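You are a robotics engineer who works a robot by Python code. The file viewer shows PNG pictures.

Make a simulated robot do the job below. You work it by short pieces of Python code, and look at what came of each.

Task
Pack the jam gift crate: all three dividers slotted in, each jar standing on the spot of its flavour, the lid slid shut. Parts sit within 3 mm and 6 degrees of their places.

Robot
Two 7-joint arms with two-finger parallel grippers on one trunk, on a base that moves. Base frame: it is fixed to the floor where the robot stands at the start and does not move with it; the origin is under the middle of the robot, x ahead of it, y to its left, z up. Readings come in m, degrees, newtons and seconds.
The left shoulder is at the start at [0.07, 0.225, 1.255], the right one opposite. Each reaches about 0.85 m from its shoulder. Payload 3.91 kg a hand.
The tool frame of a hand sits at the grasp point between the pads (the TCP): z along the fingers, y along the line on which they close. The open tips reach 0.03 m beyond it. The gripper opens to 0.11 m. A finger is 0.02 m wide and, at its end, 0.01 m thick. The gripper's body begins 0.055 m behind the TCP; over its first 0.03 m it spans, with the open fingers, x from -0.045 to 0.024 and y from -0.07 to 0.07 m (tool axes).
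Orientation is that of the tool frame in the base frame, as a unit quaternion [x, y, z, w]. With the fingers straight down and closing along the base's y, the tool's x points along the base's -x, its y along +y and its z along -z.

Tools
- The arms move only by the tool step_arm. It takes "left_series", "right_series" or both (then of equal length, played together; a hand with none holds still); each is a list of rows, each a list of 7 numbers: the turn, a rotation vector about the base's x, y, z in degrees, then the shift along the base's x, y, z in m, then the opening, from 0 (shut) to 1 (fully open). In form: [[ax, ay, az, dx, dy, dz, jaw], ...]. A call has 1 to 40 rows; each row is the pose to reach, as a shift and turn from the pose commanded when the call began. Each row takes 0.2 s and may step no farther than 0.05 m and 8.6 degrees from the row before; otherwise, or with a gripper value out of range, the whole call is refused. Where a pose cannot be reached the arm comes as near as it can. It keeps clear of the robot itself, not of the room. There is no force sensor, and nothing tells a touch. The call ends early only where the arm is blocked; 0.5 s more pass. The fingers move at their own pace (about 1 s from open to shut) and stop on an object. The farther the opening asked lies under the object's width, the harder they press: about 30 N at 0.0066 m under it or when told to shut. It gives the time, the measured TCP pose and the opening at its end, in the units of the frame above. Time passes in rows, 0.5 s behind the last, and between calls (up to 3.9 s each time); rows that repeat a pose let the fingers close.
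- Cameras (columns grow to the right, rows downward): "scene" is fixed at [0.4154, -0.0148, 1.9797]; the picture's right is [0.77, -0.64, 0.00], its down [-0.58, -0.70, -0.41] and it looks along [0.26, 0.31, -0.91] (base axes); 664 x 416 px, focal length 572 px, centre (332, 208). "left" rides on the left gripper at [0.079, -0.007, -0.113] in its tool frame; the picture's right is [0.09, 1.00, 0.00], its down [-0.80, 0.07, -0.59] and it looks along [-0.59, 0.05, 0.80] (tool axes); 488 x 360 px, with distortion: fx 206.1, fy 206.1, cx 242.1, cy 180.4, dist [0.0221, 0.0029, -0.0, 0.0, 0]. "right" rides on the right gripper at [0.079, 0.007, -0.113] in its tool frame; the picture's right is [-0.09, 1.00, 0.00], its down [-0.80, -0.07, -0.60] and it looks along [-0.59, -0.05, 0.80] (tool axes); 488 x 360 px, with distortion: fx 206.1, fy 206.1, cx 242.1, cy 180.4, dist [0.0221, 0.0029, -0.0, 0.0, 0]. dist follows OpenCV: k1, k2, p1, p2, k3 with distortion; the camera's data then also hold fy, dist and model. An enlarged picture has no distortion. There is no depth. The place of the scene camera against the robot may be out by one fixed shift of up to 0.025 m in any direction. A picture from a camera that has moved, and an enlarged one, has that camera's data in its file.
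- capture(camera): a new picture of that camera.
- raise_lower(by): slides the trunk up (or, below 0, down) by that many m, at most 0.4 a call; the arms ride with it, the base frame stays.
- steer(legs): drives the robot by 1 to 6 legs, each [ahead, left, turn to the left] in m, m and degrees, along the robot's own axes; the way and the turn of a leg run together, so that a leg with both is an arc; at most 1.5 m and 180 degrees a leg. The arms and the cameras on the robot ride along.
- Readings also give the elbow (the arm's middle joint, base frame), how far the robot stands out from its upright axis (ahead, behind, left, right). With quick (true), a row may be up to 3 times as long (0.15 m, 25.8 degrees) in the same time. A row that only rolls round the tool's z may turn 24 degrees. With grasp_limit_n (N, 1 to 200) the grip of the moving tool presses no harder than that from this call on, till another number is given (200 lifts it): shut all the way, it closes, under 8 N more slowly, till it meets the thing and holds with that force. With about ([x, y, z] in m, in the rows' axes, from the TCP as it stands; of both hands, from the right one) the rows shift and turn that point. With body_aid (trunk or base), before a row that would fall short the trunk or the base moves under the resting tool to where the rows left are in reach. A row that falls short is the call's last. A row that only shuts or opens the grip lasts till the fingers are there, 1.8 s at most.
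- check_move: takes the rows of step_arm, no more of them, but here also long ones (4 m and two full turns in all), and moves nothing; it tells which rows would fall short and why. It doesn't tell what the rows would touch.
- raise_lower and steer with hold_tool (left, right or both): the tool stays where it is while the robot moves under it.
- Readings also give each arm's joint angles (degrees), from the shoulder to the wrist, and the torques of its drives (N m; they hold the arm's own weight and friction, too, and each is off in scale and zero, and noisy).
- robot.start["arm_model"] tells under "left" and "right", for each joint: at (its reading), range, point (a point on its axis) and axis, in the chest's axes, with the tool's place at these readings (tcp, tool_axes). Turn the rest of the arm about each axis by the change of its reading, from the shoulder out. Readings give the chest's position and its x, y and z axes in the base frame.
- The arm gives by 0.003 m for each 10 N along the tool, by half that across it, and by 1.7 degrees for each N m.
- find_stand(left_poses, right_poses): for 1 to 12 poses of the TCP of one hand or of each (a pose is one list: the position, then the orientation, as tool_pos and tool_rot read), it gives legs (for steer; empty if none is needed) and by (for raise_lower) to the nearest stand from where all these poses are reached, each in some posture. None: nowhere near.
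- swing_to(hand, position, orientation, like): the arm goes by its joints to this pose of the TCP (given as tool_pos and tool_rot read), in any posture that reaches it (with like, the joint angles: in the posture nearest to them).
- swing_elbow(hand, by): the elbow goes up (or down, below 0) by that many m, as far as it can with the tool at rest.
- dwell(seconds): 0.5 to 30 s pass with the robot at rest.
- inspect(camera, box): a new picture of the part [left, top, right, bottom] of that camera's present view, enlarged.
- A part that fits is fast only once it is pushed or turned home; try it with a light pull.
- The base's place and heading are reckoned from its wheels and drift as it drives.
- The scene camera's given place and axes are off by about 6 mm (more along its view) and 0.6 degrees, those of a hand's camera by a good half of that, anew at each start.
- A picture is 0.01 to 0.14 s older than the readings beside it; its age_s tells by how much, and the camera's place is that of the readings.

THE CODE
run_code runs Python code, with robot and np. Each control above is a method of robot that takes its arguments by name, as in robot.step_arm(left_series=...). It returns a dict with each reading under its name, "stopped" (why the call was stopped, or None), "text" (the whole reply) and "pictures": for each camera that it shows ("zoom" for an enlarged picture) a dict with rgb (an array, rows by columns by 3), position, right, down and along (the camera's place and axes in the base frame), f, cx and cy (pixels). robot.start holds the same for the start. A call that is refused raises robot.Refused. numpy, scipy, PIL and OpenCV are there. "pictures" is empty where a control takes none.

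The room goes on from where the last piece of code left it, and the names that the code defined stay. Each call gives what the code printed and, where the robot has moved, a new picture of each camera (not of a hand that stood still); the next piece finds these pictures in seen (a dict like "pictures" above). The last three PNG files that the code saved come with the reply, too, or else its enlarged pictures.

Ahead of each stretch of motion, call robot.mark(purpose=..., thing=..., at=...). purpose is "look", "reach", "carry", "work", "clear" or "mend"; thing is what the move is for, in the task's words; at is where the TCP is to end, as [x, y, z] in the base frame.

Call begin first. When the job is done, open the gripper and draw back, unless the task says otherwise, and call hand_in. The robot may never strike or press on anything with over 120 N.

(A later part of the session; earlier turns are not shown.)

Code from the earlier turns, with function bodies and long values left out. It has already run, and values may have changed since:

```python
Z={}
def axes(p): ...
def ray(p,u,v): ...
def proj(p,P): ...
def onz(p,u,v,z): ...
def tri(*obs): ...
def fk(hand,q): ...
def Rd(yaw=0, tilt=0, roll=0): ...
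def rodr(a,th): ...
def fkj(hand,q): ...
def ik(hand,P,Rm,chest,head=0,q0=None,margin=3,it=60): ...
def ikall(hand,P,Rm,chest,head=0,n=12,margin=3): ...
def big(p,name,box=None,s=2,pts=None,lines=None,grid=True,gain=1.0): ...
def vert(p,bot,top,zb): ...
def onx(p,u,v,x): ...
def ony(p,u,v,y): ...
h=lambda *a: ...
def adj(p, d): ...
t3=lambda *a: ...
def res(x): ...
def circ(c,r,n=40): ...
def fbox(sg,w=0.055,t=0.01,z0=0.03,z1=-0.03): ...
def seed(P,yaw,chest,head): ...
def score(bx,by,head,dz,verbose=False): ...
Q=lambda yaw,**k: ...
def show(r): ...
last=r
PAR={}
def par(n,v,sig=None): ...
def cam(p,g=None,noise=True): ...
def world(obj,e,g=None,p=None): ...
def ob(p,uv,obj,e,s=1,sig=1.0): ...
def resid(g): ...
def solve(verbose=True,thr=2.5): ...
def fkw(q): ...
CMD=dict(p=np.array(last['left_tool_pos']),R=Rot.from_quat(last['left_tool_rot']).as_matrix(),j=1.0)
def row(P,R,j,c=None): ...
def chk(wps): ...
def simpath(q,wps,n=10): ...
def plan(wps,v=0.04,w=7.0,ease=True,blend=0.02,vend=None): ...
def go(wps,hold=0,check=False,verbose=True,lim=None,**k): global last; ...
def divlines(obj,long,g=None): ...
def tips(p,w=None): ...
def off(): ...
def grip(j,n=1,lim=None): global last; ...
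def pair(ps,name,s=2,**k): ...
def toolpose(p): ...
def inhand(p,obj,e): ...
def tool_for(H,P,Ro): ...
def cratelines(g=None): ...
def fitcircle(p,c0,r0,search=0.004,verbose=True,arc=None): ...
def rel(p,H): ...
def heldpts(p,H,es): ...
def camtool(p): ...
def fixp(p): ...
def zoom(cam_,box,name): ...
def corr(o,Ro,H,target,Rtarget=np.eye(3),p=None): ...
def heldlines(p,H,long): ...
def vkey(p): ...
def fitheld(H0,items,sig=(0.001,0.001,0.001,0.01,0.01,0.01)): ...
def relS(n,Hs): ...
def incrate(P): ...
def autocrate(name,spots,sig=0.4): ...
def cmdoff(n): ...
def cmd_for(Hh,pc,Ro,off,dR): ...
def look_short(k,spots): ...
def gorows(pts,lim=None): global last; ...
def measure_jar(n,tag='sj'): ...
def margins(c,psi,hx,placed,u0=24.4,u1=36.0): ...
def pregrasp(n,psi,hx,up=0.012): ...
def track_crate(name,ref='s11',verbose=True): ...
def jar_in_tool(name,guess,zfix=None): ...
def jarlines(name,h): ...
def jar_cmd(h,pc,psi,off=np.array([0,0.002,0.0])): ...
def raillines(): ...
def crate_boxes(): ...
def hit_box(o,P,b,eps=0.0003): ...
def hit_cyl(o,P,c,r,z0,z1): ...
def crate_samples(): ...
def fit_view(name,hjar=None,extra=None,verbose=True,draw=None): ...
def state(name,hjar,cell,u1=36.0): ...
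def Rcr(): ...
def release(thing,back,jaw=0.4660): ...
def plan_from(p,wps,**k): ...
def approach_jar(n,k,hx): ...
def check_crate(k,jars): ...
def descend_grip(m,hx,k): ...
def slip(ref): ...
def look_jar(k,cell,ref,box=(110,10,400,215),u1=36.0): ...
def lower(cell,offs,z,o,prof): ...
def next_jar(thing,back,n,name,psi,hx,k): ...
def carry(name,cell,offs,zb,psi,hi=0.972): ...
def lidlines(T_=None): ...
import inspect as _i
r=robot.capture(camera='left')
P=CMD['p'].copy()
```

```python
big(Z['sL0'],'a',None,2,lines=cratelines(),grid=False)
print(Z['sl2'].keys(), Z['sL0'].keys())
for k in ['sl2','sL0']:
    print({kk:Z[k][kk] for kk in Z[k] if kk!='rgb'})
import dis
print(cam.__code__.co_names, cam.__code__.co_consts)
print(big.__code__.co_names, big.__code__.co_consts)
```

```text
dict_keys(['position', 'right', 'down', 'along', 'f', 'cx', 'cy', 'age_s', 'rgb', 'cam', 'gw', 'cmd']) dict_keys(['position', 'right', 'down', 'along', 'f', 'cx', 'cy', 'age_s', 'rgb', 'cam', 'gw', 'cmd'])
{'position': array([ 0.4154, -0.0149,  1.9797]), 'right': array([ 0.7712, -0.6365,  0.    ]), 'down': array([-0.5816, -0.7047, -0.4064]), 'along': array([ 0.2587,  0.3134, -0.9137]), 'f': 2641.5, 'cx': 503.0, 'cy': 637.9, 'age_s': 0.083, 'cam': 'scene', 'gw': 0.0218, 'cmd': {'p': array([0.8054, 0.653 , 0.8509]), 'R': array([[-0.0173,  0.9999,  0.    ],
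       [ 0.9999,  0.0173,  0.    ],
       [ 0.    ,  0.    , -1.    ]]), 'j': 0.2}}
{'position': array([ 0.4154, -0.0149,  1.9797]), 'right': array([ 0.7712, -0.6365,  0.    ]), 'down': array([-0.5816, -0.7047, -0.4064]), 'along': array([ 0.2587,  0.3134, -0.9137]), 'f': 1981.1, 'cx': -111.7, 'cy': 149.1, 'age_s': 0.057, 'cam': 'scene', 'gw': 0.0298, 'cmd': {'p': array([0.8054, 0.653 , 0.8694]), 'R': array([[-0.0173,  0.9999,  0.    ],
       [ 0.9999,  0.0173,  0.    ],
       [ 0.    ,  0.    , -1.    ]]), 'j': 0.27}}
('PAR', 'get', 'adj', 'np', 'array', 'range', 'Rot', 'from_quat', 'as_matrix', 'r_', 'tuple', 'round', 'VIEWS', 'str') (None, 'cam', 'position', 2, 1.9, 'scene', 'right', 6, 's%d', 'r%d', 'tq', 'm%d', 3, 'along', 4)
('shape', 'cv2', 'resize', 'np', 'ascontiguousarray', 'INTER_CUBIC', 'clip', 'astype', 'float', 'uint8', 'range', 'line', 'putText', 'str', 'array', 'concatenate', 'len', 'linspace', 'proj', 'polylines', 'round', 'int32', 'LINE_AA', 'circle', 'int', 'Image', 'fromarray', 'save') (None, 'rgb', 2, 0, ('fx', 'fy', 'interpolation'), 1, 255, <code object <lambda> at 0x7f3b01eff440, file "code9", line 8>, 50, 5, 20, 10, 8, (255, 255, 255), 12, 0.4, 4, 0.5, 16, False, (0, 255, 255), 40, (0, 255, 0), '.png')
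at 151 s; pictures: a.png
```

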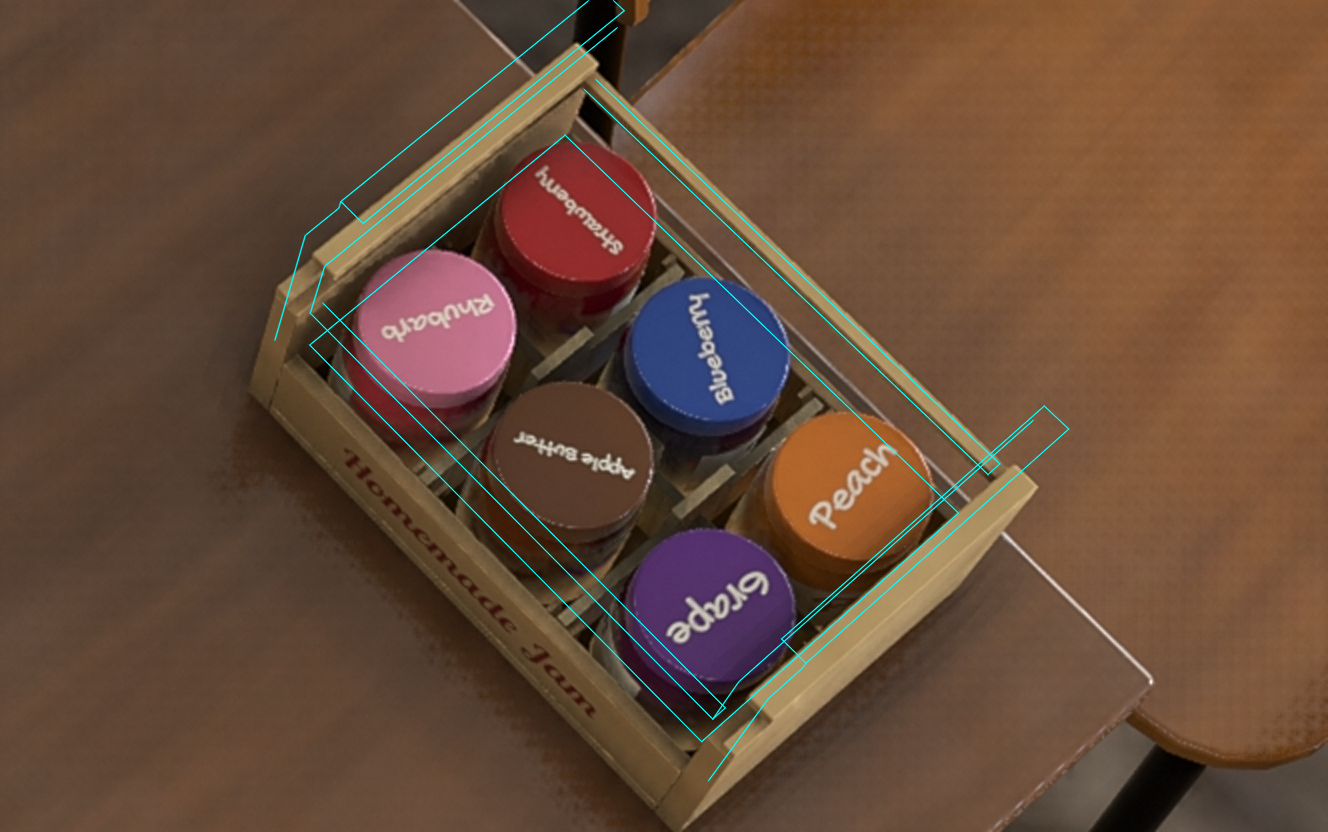

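```python
c=cam(Z['sl2']); print(c.keys())
def cp(p):
    c=dict(p); c.update(cam(p)); return c
big(cp(Z['sl2']),'a',None,2,lines=lidlines(),grid=False)
big(cp(Z['l2']),'b',None,2,lines=lidlines(),grid=False)
big(cp(Z['sL0']),'c',None,2,lines=cratelines(),grid=False)
```

```text
dict_keys(['position', 'right', 'down', 'along', 'f', 'cx', 'cy', 'age_s', 'rgb', 'cam', 'gw', 'cmd'])
at 151 s; pictures: a.png, b.png, c.png
```

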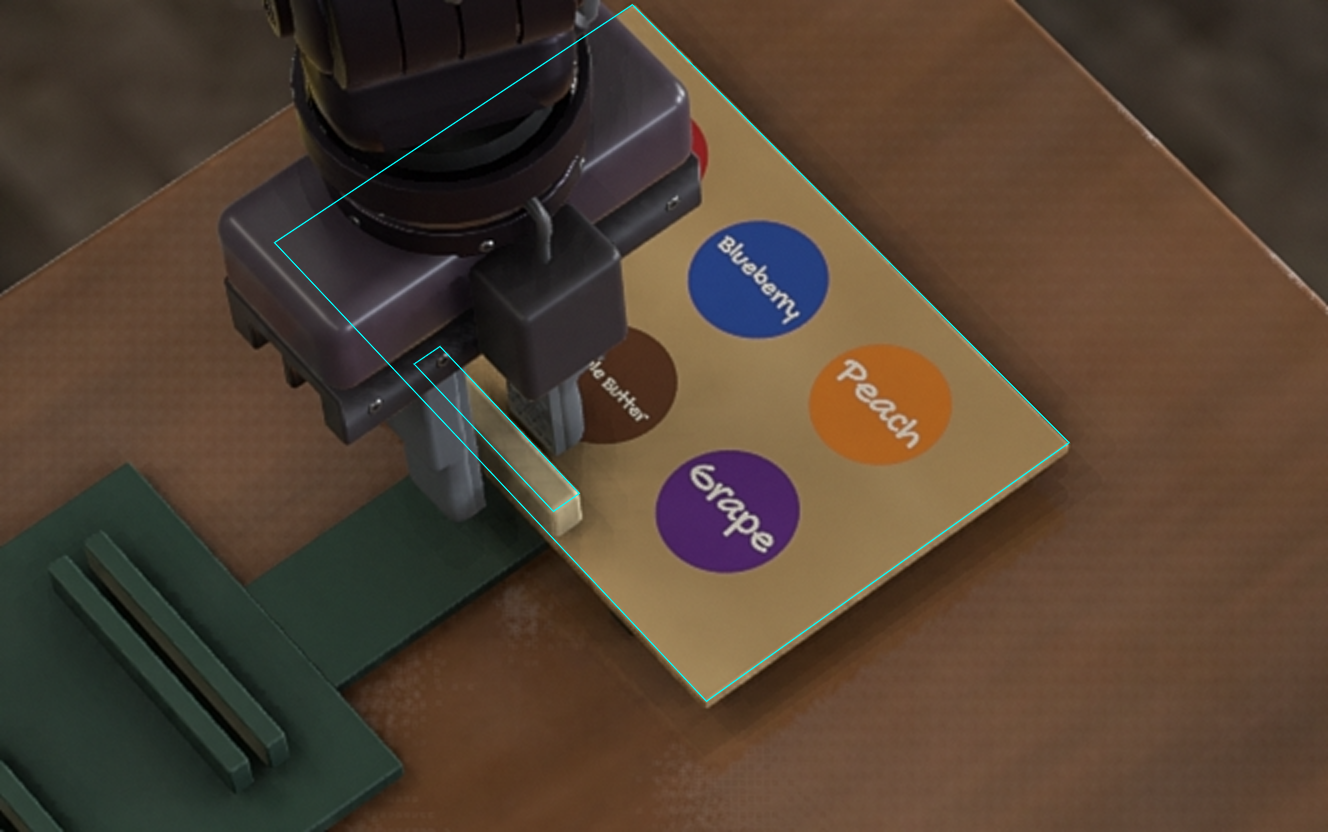

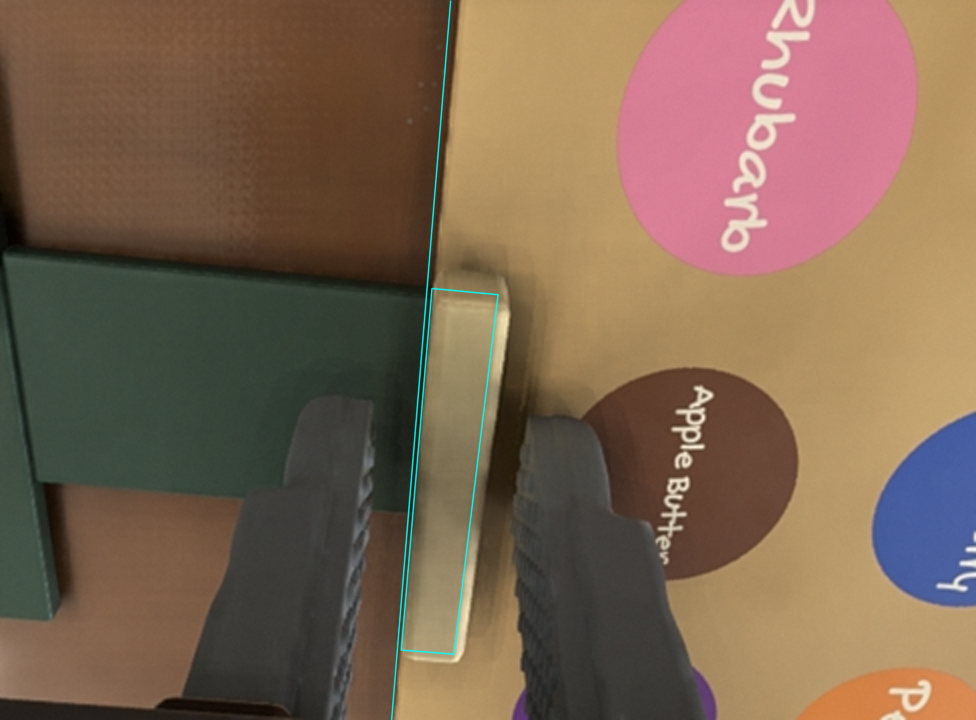

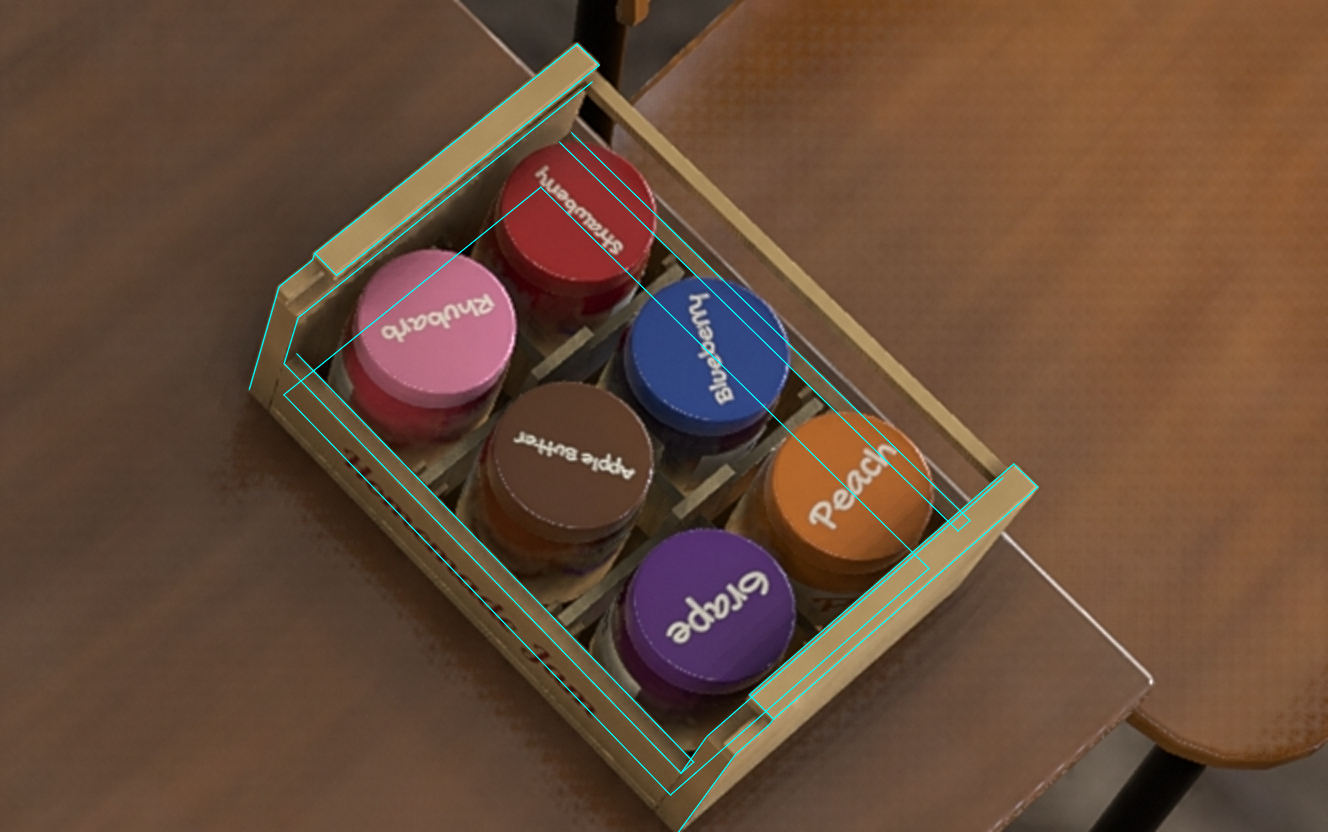

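```python
LB=[220,0,488,215]
zoom('left',LB,'l3')
grip(0.0)
zoom('left',LB,'l4')
big(cp(Z['l3']),'a',None,2,lines=lidlines(),grid=False)
big(cp(Z['l4']),'b',None,2,lines=lidlines(),grid=False)
```

```text
t 151.4 grip 0.0092 [0.8067, 0.6559, 0.8511] None [-3.73, 1.7, 5.19, -0.75, 0.03, -0.11, -0.19]
at 151 s; pictures: scene, left, a.png, b.png
```

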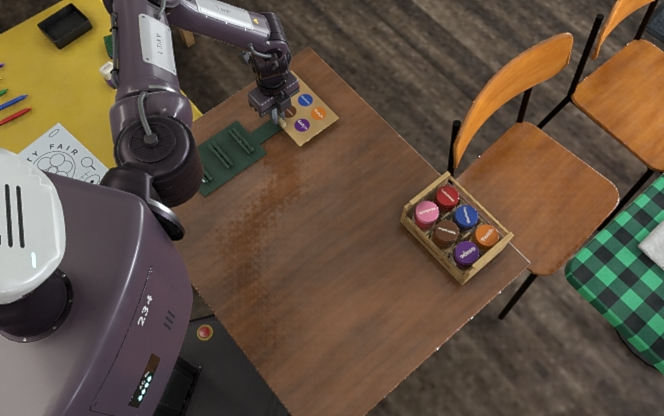

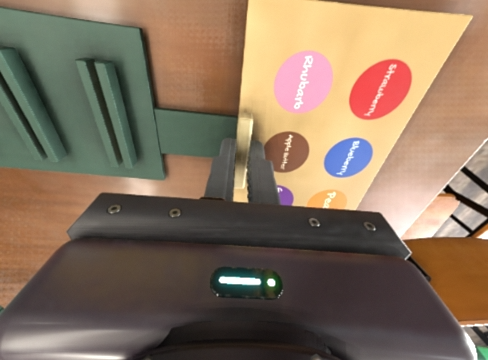

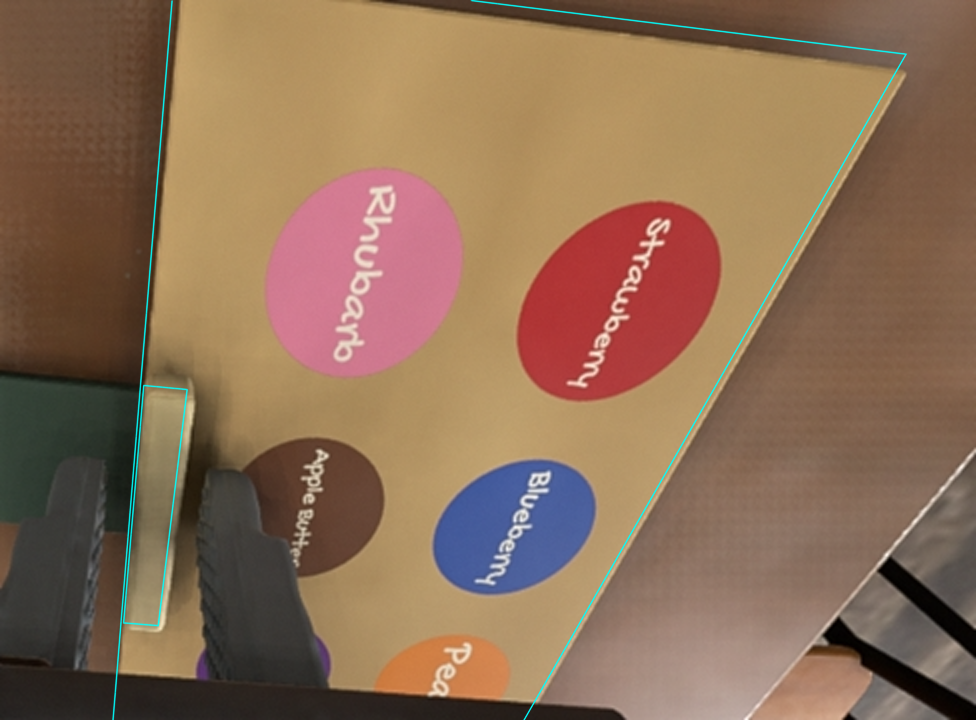

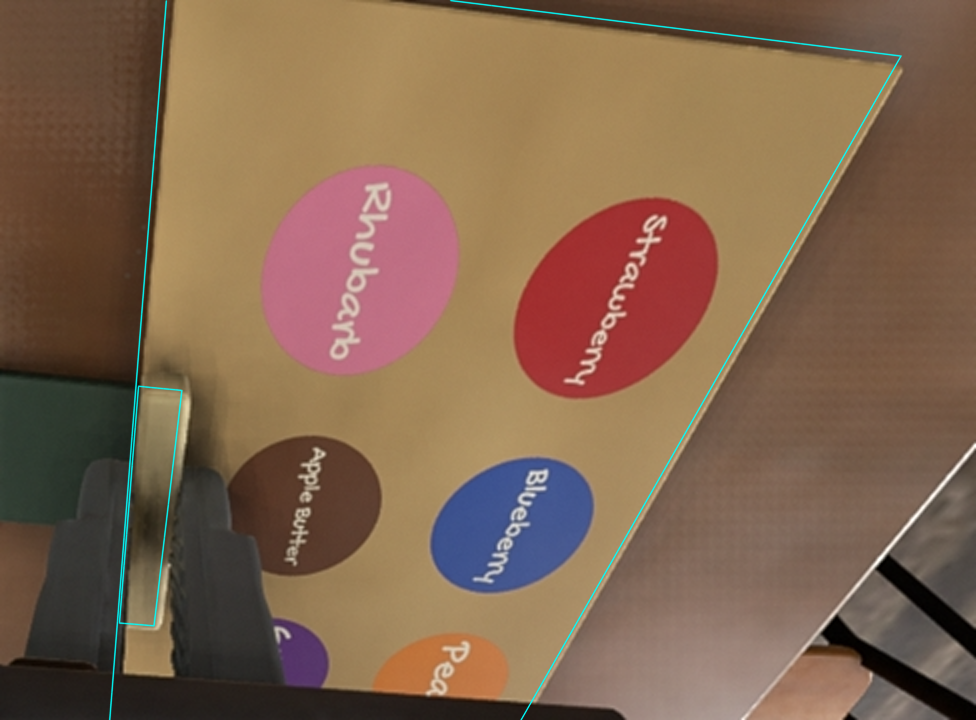

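```python
Rl=CMD['R'].copy()
p0=CMD['p'].copy()
Rc_=Rd(-90+np.degrees(PAR['cA']))
print(chk([(p0+[0,0,0.04],Rl),(np.array([0.775,0.59,0.925]),Rl),(np.array([0.735,0.43,0.925]),Rc_),(np.array([0.735,0.174,0.914]),Rc_),(np.array([0.80,0.175,0.913]),Rc_),(np.array([0.872,0.176,0.913]),Rc_),(np.array([0.872,0.176,0.97]),Rc_)]))
```

```text
every row is in reach
{'stopped': None, 'text': 'every row is in reach', 'every row is in reach': '', 'pictures': {}}
at 151 s; pictures: scene
```

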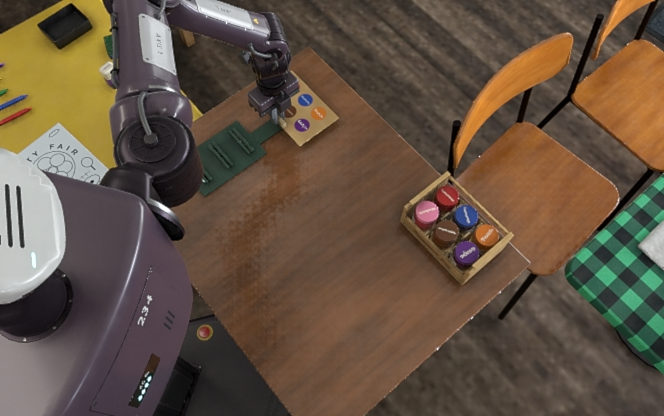

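```python
robot.mark(purpose='carry',thing='lid',at=[0.735,0.174,0.914])
go([(p0+[0,0,0.035],Rl,0.0),(np.array([0.785,0.61,0.915]),Rl,0.0)],v=0.025)
zoom('left',LB,'l5')
big(cp(Z['l5']),'a',None,2,grid=False)
a=Z['l4']['rgb'].astype(float); b=Z['l5']['rgb'].astype(float)
from PIL import Image
Image.fromarray(((a+b)/2).astype(np.uint8)).resize((976,720)).save('b.png')
```

```text
t 153.1 n 6 pos [0.7848, 0.6126, 0.9165] err mm [-0.2  2.6  1.5] rot err [-0.08  0.24  0.06] grip 0.0091 
 q [78.6, 129.8, -118.9, 102.5, -51.9, -0.2, 26.5] tau [-3.98, 3.59, 6.24, 0.47, -0.06, -0.17, -0.09] chest [0.2562, 0.3353, 1.3331]
at 153 s; pictures: scene, left, a.png, b.png
```

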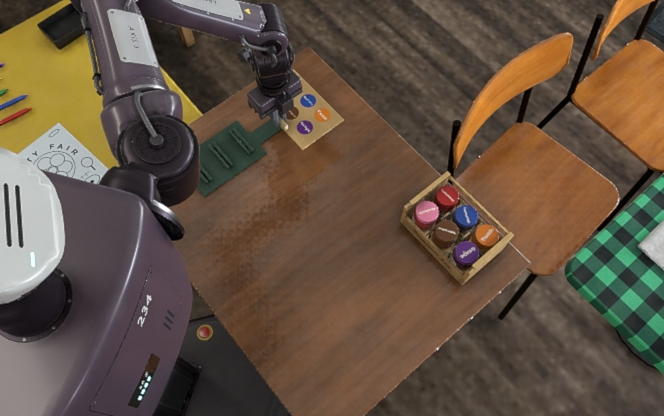

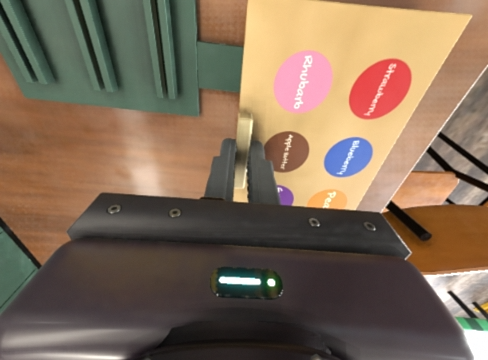

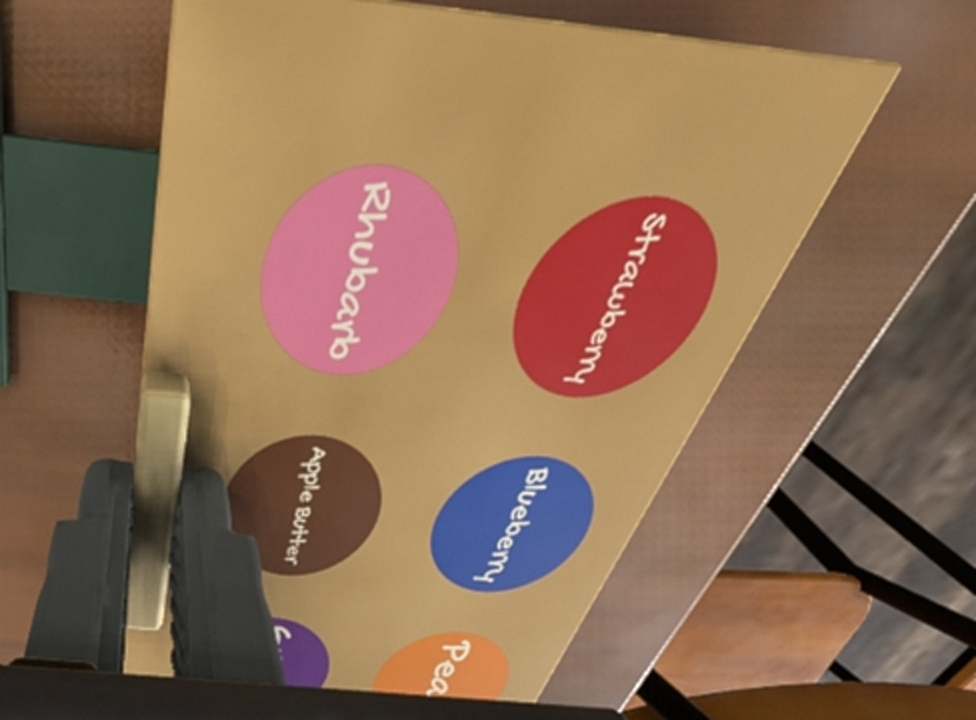

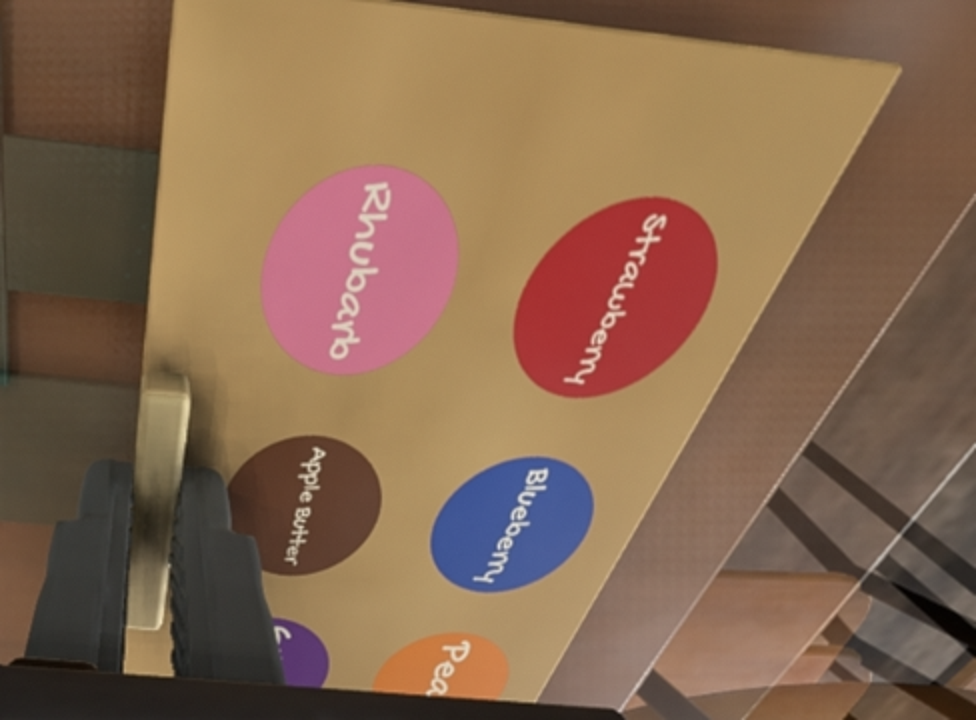

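```python
from scipy.optimize import least_squares
from scipy.ndimage import map_coordinates, gaussian_filter
from scipy.spatial.transform import Rotation as Rot
import cv2
tp=toolpose(Z['l5']); print(tp)
c5=cam(Z['l5']); print({k:c5[k] for k in c5 if k not in('rgb','cmd')})
print(proj(c5,np.array([[0.8,0.6,0.88],[0.85,0.65,0.88]])))
print(type(lidlines()),lidlines()[0])
print(Rcr(), world('c','0,0,0') if False else '')
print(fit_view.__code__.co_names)
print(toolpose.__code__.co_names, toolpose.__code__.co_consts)
```

```text
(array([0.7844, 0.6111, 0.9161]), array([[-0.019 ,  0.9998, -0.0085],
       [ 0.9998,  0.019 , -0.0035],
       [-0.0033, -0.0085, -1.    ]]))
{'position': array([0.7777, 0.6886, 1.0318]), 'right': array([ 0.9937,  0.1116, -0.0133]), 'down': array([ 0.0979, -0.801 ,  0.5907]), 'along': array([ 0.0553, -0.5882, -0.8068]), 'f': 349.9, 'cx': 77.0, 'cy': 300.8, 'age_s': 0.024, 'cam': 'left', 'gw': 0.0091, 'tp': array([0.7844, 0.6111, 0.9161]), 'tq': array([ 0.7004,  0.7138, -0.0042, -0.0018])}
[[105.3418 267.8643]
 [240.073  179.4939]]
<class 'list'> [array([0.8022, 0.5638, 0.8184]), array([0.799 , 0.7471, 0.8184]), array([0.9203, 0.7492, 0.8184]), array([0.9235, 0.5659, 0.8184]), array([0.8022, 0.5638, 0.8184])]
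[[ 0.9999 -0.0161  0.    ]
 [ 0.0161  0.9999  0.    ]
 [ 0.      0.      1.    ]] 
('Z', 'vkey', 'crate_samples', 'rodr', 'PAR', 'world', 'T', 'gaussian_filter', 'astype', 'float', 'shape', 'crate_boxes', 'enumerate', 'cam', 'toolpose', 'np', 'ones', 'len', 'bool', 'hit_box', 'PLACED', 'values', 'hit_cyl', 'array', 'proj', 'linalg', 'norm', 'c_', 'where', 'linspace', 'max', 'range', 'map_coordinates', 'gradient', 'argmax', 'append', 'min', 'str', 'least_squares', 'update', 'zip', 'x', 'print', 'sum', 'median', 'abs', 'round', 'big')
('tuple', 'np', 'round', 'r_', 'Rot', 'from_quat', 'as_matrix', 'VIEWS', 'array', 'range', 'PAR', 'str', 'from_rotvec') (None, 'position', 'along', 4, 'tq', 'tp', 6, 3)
at 153 s; pictures: none, as the robot has not moved
```

```python
def camtool(p):
    c=cam(p); t,R=toolpose(p); d=dict(c)
    d['position']=R.T@(c['position']-t)
    for k in('right','down','along'): d[k]=R.T@c[k]
    return d
LG=dict(W=PAR['lW'],L=PAR['lL'],cx=0.028,cy=0.05,rc=0.0185,ox=0.0)
def lid_samples(G):
    P=[];N=[];T=[]
    W,L=G['W'],G['L']
    for t in np.linspace(-0.97,0.97,40):
        P.append([t*W,L,0]);N.append([0,1,0]);T.append('left')
        P.append([t*W,-L,0]);N.append([0,-1,0]);T.append('right')
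    for t in np.linspace(-0.98,0.98,60):
        P.append([W,t*L,0]);N.append([1,0,0]);T.append('lead')
        P.append([-W,t*L,0]);N.append([-1,0,0]);T.append('front')
    for i in(-1,1):
        for j in(-1,0,1):
            for a in np.linspace(0,2*np.pi,36,endpoint=False):
                n=np.array([np.cos(a),np.sin(a),0]);P.append(np.array([G['ox']+i*G['cx'],j*G['cy'],0])+G['rc']*n);N.append(n);T.append('c%d%d'%(i,j))
    return np.array(P,float),np.array(N,float),np.array(T)
def edge_find(img,uv,nn,search,thr=6):
    s=np.arange(-search,search+0.01,0.25)
    X=uv[:,0,None]+nn[:,0,None]*s;Y=uv[:,1,None]+nn[:,1,None]*s
    prof=np.stack([map_coordinates(img[...,k],[Y,X],order=1,mode='nearest') for k in range(3)],-1)
    g=np.linalg.norm(np.gradient(prof,axis=1)*4,axis=2)
    i=np.argmax(g,1);ok=(g.max(1)>thr)&(i>0)&(i<len(s)-1)
    return uv+nn*s[i][:,None],ok
# initial in-hand pose from the stand pose
t4,R4=toolpose(Z['l4'])
Rl0=Rot.from_euler('z',PAR['lA']).as_matrix(); Pl0=np.array([PAR['lX'],PAR['lY'],PAR['z0']+PAR['lz']])
HL0=(R4.T@(Pl0-t4),R4.T@Rl0)
ct=camtool(Z['l5'])
# circle centres by back-projection
def onplane(c,uv,P0,R0):
    d=c['right']*(uv[0]-c['cx'])/c['f']+c['down']*(uv[1]-c['cy'])/c['f']+c['along']
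    n=R0[:,2]; s=((P0-c['position'])@n)/(d@n); return R0.T@(c['position']+s*d-P0)
for nm,uv in dict(rh=(360,272),st=(615,298),ap=(305,507),bl=(512,525),rhtop=(385,164),rhbot=(340,375),corner=(901,67)).items():
    print(nm,np.round(onplane(ct,np.array(uv)/2,*HL0)*1000,1))
print(HL0)
```

```text
rh [-19.1  51.1  -0. ]
st [32.  51.3 -0. ]
ap [-18.5  -0.5  -0. ]
bl [32.  -0.4 -0. ]
rhtop [-19.4  69.   -0. ]
rhbot [-18.   31.1  -0. ]
corner [61.7 90.4 -0. ]
(array([0.0016, 0.0547, 0.0317]), array([[ 0.0002,  1.    , -0.0041],
       [ 1.    , -0.0002, -0.0073],
       [-0.0073, -0.0041, -1.    ]]))
at 153 s; pictures: none, as the robot has not moved
```

```python
LG.update(cx=0.0255,ox=0.0065,cy=0.0515,rc=0.0188)
def lid_occl(ct,uv):
    # mask fingers / gripper body in the hand picture (in normalised coords from LB picture 2x px)
    x=(uv[:,0]-ct['cx'])/ct['f']; y=(uv[:,1]-ct['cy'])/ct['f']
    X=(x*349.9+77.0)*2; Y=(y*349.9+300.8)*2
    body=Y>668+X*0.068-8
    fing=(X<245+np.clip(Y-470,0,400)*0.2)&(Y>455)
    hand=(X<200)&(Y>355)
    return body|fing|hand
def fit_lid_hand(name,H0,free=(),searches=(6,3,2),draw=None,G=None,verbose=True,skip=None):
    G=dict(G or LG); p=Z[name]; ct=camtool(p); img=gaussian_filter(p['rgb'].astype(float),(0.7,0.7,0)); h,w=img.shape[:2]
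    H=H0
    for s in searches:
        P,N,T=lid_samples(G)
        Q=P@H[1].T+H[0]; uv=proj(ct,Q); uv2=proj(ct,Q+N@H[1].T*0.0005); 
        Tn=np.cross([0,0,1],N); uvt=proj(ct,Q+Tn@H[1].T*0.0005)-uv; uvt/=np.linalg.norm(uvt,axis=1)[:,None]; nn=np.c_[uvt[:,1],-uvt[:,0]]
        m=(uv[:,0]>s+2)&(uv[:,0]<w-s-2)&(uv[:,1]>s+2)&(uv[:,1]<h-s-2)&~lid_occl(ct,uv)
        if skip is not None: m&=~skip(P,T)
        e,ok=edge_find(img,uv,nn,s,thr=4); m&=ok
        def res(x):
            g=dict(G)
            for i,k in enumerate(free): g[k]=G[k]+x[6+i]
            P2=lid_samples(g)[0][m]; R=Rot.from_rotvec(x[3:6]).as_matrix()@H[1]
            return ((proj(ct,P2@R.T+H[0]+x[:3])-e[m])*nn[m]).sum(1)
        r=least_squares(res,np.zeros(6+len(free)),loss='soft_l1',f_scale=0.3,x_scale=0.001)
        H=(H[0]+r.x[:3],Rot.from_rotvec(r.x[3:6]).as_matrix()@H[1])
        for i,k in enumerate(free): G[k]+=r.x[6+i]
    rr=res(r.x)
    if verbose:
        print(name,'n',m.sum(),'med',np.round(np.median(abs(rr)),2),{t:np.round(np.mean(rr[T[m]==t]),2) for t in set(T[m])})
        print('  H pos mm',np.round(H[0]*1000,2),'rot deg (lid axes)',np.round(np.degrees(Rot.from_matrix(np.array([[0,1,0],[1,0,0],[0,0,-1]]).T@H[1]).as_rotvec()),2),{k:round(G[k]*1000,2) for k in free})
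        print('  lead-left',np.round((H[1]@[G['W'],G['L'],0]+H[0])*1000,2),'lead-right',np.round((H[1]@[G['W'],-G['L'],0]+H[0])*1000,2),'handle',np.round((H[1]@[-0.0555,0,0]+H[0])*1000,2))
    if draw:
        im=cv2.resize(p['rgb'],None,fx=2,fy=2,interpolation=cv2.INTER_CUBIC).copy()
        P=lid_samples(G)[0]; u=proj(ct,P@H[1].T+H[0])
        for a in u[m]: cv2.circle(im,(int(round(a[0]*2+0.5)),int(round(a[1]*2+0.5))),1,(0,255,255),-1)
        Image.fromarray(im).save(draw+'.png')
    return H,G
H5,G5=fit_lid_hand('l5',HL0,free=('cx','cy','rc','ox','W'),draw='a')
H4,G4=fit_lid_hand('l4',H5,G=G5)
H3,G3=fit_lid_hand('l3',H5,G=G5)
for nm,H in(('l3',H3),('l4',H4)):
    t,R=toolpose(Z[nm]); print(nm,'world centre',np.round(R@H[0]+t,4),'tilt',np.round(np.degrees(Rot.from_matrix(R@H[1]).as_rotvec()),2))
```

```text
l5 n 251 med 0.03 {np.str_('c11'): np.float64(-0.0), np.str_('c10'): np.float64(0.06), np.str_('c-1-1'): np.float64(-0.03), np.str_('left'): np.float64(-0.0), np.str_('front'): np.float64(0.01), np.str_('c-10'): np.float64(0.06), np.str_('c-11'): np.float64(-0.1), np.str_('c1-1'): np.float64(0.13), np.str_('lead'): np.float64(0.0)}
  H pos mm [ 0.84 55.42 31.11] rot deg (lid axes) [ 0.24 -0.22 -0.02] {'cx': np.float64(25.57), 'cy': np.float64(51.01), 'rc': np.float64(18.63), 'ox': np.float64(5.14), 'W': np.float64(60.59)}
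  lead-left [ 92.52 116.04  30.5 ] lead-right [-90.88 115.98  31.27] handle [ 0.86 -0.08 31.33]
l4 n 251 med 0.04 {np.str_('c11'): np.float64(-0.04), np.str_('c10'): np.float64(0.03), np.str_('c-1-1'): np.float64(-0.05), np.str_('left'): np.float64(0.01), np.str_('front'): np.float64(-0.05), np.str_('c-10'): np.float64(0.12), np.str_('c-11'): np.float64(-0.09), np.str_('c1-1'): np.float64(0.06), np.str_('lead'): np.float64(0.02)}
  H pos mm [ 0.71 55.47 31.09] rot deg (lid axes) [ 0.23 -0.37 -0.18] {}
  lead-left [ 92.22 116.34  30.34] lead-right [-91.18 115.78  31.07] handle [ 0.88 -0.03 31.45]
l3 n 248 med 0.03 {np.str_('c11'): np.float64(-0.07), np.str_('c10'): np.float64(-0.01), np.str_('c-1-1'): np.float64(0.03), np.str_('left'): np.float64(-0.0), np.str_('front'): np.float64(0.05), np.str_('c-10'): np.float64(0.1), np.str_('c-11'): np.float64(-0.06), np.str_('c1-1'): np.float64(0.13), np.str_('lead'): np.float64(0.02)}
  H pos mm [ 0.32 56.17 31.  ] rot deg (lid axes) [ 0.26 -0.3  -0.31] {}
  lead-left [ 91.69 117.25  30.27] lead-right [-91.7  116.27  31.1 ] handle [ 0.62  0.67 31.29]
l3 world centre [0.8618 0.6549 0.8191] tilt [ 0.1  -0.07  0.65]
l4 world centre [0.8621 0.6556 0.819 ] tilt [-0.01  0.05  0.81]
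at 153 s; pictures: a.png
```

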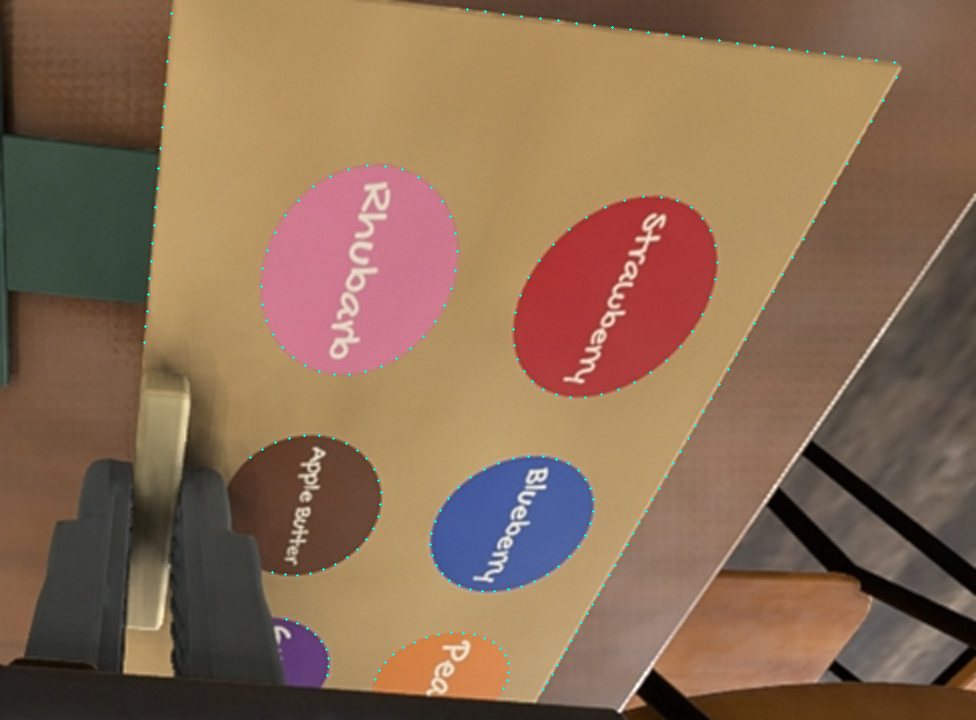

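```python
LG.update(G5)
def cw(x,y,z): return np.array([PAR['cX'],PAR['cY'],PAR['z0']])+Rcr()@np.array([x,y,z])
def lid_tool(H,xc,yc=0.0,zt=0.0796):
    R=Rcr()@H[1].T
    return cw(xc,yc,zt)-R@H[0],R
Pt,Rt=lid_tool(H5,-0.1321)
off=np.array([0,0.0025,0.0005]); dRe=Rot.from_rotvec(np.radians([-0.08,0.24,0.06])).as_matrix()
Pc=Pt-off; Rcmd=dRe.T@Rt
print(Pt,Pc)
robot.mark(purpose='carry',thing='lid',at=[float(x) for x in Pt])
go([(np.array([0.728,0.42,0.922]),Rcmd,0.0),(Pc+Rcr()@[-0.018,0.0,0.003],Rcmd,0.0),(Pc,Rcmd,0.0)],v=0.035,blend=0.012)
zoom('left',LB,'l6')
zoom('scene',[400,165,520,285],'sL6'); track_crate('sL6')
big(cp(Z['l6']),'a',None,2,lines=cratelines(),grid=False)
big(cp(Z['sL6']),'b',None,2,grid=False)
```

```text
[0.742  0.1751 0.9116] [0.742  0.1726 0.9111]
t 157.4 n 16 pos [0.7424, 0.1755, 0.9109] err mm [ 0.4  2.9 -0.2] rot err [-0.16  0.02 -0.23] grip 0.0091 
 q [86.7, 61.4, -117.6, 104.3, -60.2, -9.0, 96.4] tau [13.45, 0.73, 6.4, 1.24, 0.02, 0.04, -0.18] chest [0.2566, 0.333, 1.3363]
Traceback (most recent call last):
  File "code31", line 13, in zoom
    if cam_=='left': fixp(p)
                     ~~~~^^^
  File "code31", line 7, in fixp
    t,R=camtool(p);p['tp']=t;p['tq']=Rot.from_matrix(R).as_quat()
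        ~~~~~~~^^^
  File "code88", line 2, in camtool
    c=cam(p); t,R=toolpose(p); d=dict(c)
  File "code18", line 24, in cam
    Rt=Rot.from_quat(p['tq']).as_matrix();m=np.array([g['m%d'%i] for i in range(6)]);d=np.r_[Rt@m[:3],Rt@m[3:]]
                     ~^^^^^^
KeyError: 'tq'
at 157 s; pictures: scene, left, 393_zoom.png
```

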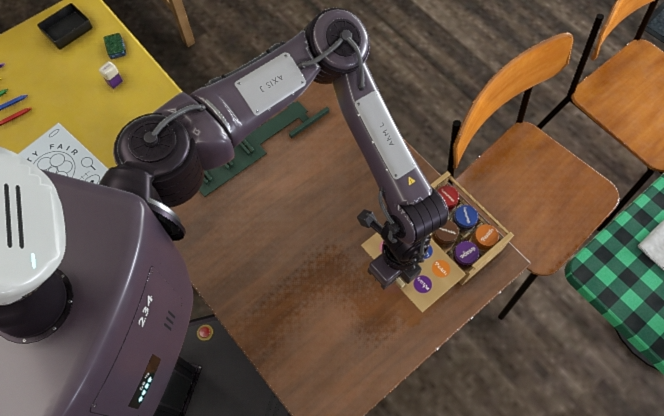

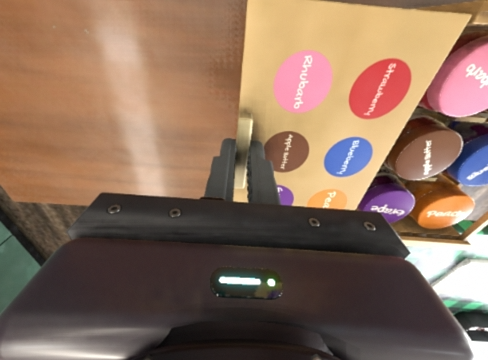

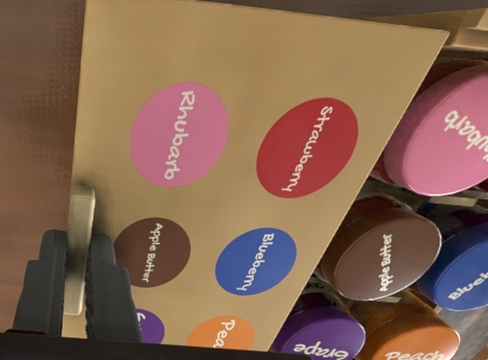

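```python
def cam_in_tool(p):
    c=cam(p); t,R=toolpose(p); d=dict(c)
    d['position']=R.T@(c['position']-t)
    for k in('right','down','along'): d[k]=R.T@c[k]
    return d
_p=Z['l5']; _R=Rot.from_quat(_p['tq']).as_matrix()
_MR=_R.T@np.c_[_p['right'],_p['down'],_p['along']]; _MP=_R.T@(np.array(_p['position'])-_p['tp'])
print(_MR,_MP)
def camtool(p):
    C=np.c_[p['right'],p['down'],p['along']]
    U,_,Vt=np.linalg.svd(C@_MR.T); R=U@Vt
    return np.array(p['position'])-R@_MP,R
for k in('l4','l3','l1'):
    t,R=camtool(Z[k]); print(k,np.round((t-Z[k]['tp'])*1000,3),np.round(np.degrees((Rot.from_matrix(R)*Rot.from_quat(Z[k]['tq']).inv()).as_rotvec()),4))
import types
fit_lid_hand.__globals__  # same namespace
def fit_lid_hand(name,H0,free=(),searches=(6,3,2),draw=None,G=None,verbose=True,skip=None):
    G=dict(G or LG); p=Z[name]; ct=cam_in_tool(p); img=gaussian_filter(p['rgb'].astype(float),(0.7,0.7,0)); h,w=img.shape[:2]
    H=H0
    for s in searches:
        P,N,T=lid_samples(G)
        Q=P@H[1].T+H[0]; uv=proj(ct,Q)
        Tn=np.cross([0,0,1],N); uvt=proj(ct,Q+Tn@H[1].T*0.0005)-uv; uvt/=np.linalg.norm(uvt,axis=1)[:,None]; nn=np.c_[uvt[:,1],-uvt[:,0]]
        m=(uv[:,0]>s+2)&(uv[:,0]<w-s-2)&(uv[:,1]>s+2)&(uv[:,1]<h-s-2)&~lid_occl(ct,uv)
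        if skip is not None: m&=~skip(P,T)
        e,ok=edge_find(img,uv,nn,s,thr=4); m&=ok
        def res(x):
            g=dict(G)
            for i,k in enumerate(free): g[k]=G[k]+x[6+i]
            P2=lid_samples(g)[0][m]; R=Rot.from_rotvec(x[3:6]).as_matrix()@H[1]
            return ((proj(ct,P2@R.T+H[0]+x[:3])-e[m])*nn[m]).sum(1)
        r=least_squares(res,np.zeros(6+len(free)),loss='soft_l1',f_scale=0.3,x_scale=0.001)
        H=(H[0]+r.x[:3],Rot.from_rotvec(r.x[3:6]).as_matrix()@H[1])
        for i,k in enumerate(free): G[k]+=r.x[6+i]
    rr=res(r.x)
    if verbose:
        print(name,'n',m.sum(),'med',np.round(np.median(abs(rr)),2))
        print('  H pos mm',np.round(H[0]*1000,2),'rot deg (lid axes)',np.round(np.degrees(Rot.from_matrix(np.array([[0,1,0],[1,0,0],[0,0,-1]]).T@H[1]).as_rotvec()),2),{k:round(G[k]*1000,2) for k in free})
    return H,G
zoom('left',LB,'l6')
zoom('left',[330,0,488,250],'l6b')
zoom('scene',[400,165,520,285],'sL6'); track_crate('sL6')
H6,_=fit_lid_hand('l6',H5,searches=(2,2))
big(cp(Z['l6']),'a',None,2,lines=cratelines(),grid=False)
big(cp(Z['l6b']),'b',None,3,lines=cratelines(),grid=False)
big(cp(Z['sL6']),'c',None,2,grid=False)
```

```text
[[ 0.0882 -0.8019 -0.591 ]
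 [ 0.9961  0.0705  0.053 ]
 [-0.0008 -0.5934  0.8049]] [ 0.079  -0.007  -0.1126]
l4 [ 0. -0.  0.] [-0. -0.  0.]
l3 [-0.  0. -0.] [ 0.  0. -0.]
l1 [ 0. -0.  0.] [-0. -0.  0.]
crate moved mm [-0.55  0.1 ] deg 0.15 n 3 rms mm 0.1
l6 n 252 med 0.1
  H pos mm [ 0.91 55.42 31.3 ] rot deg (lid axes) [ 0.24 -0.16  0.05] {}
at 157 s; pictures: a.png, b.png, c.png
```

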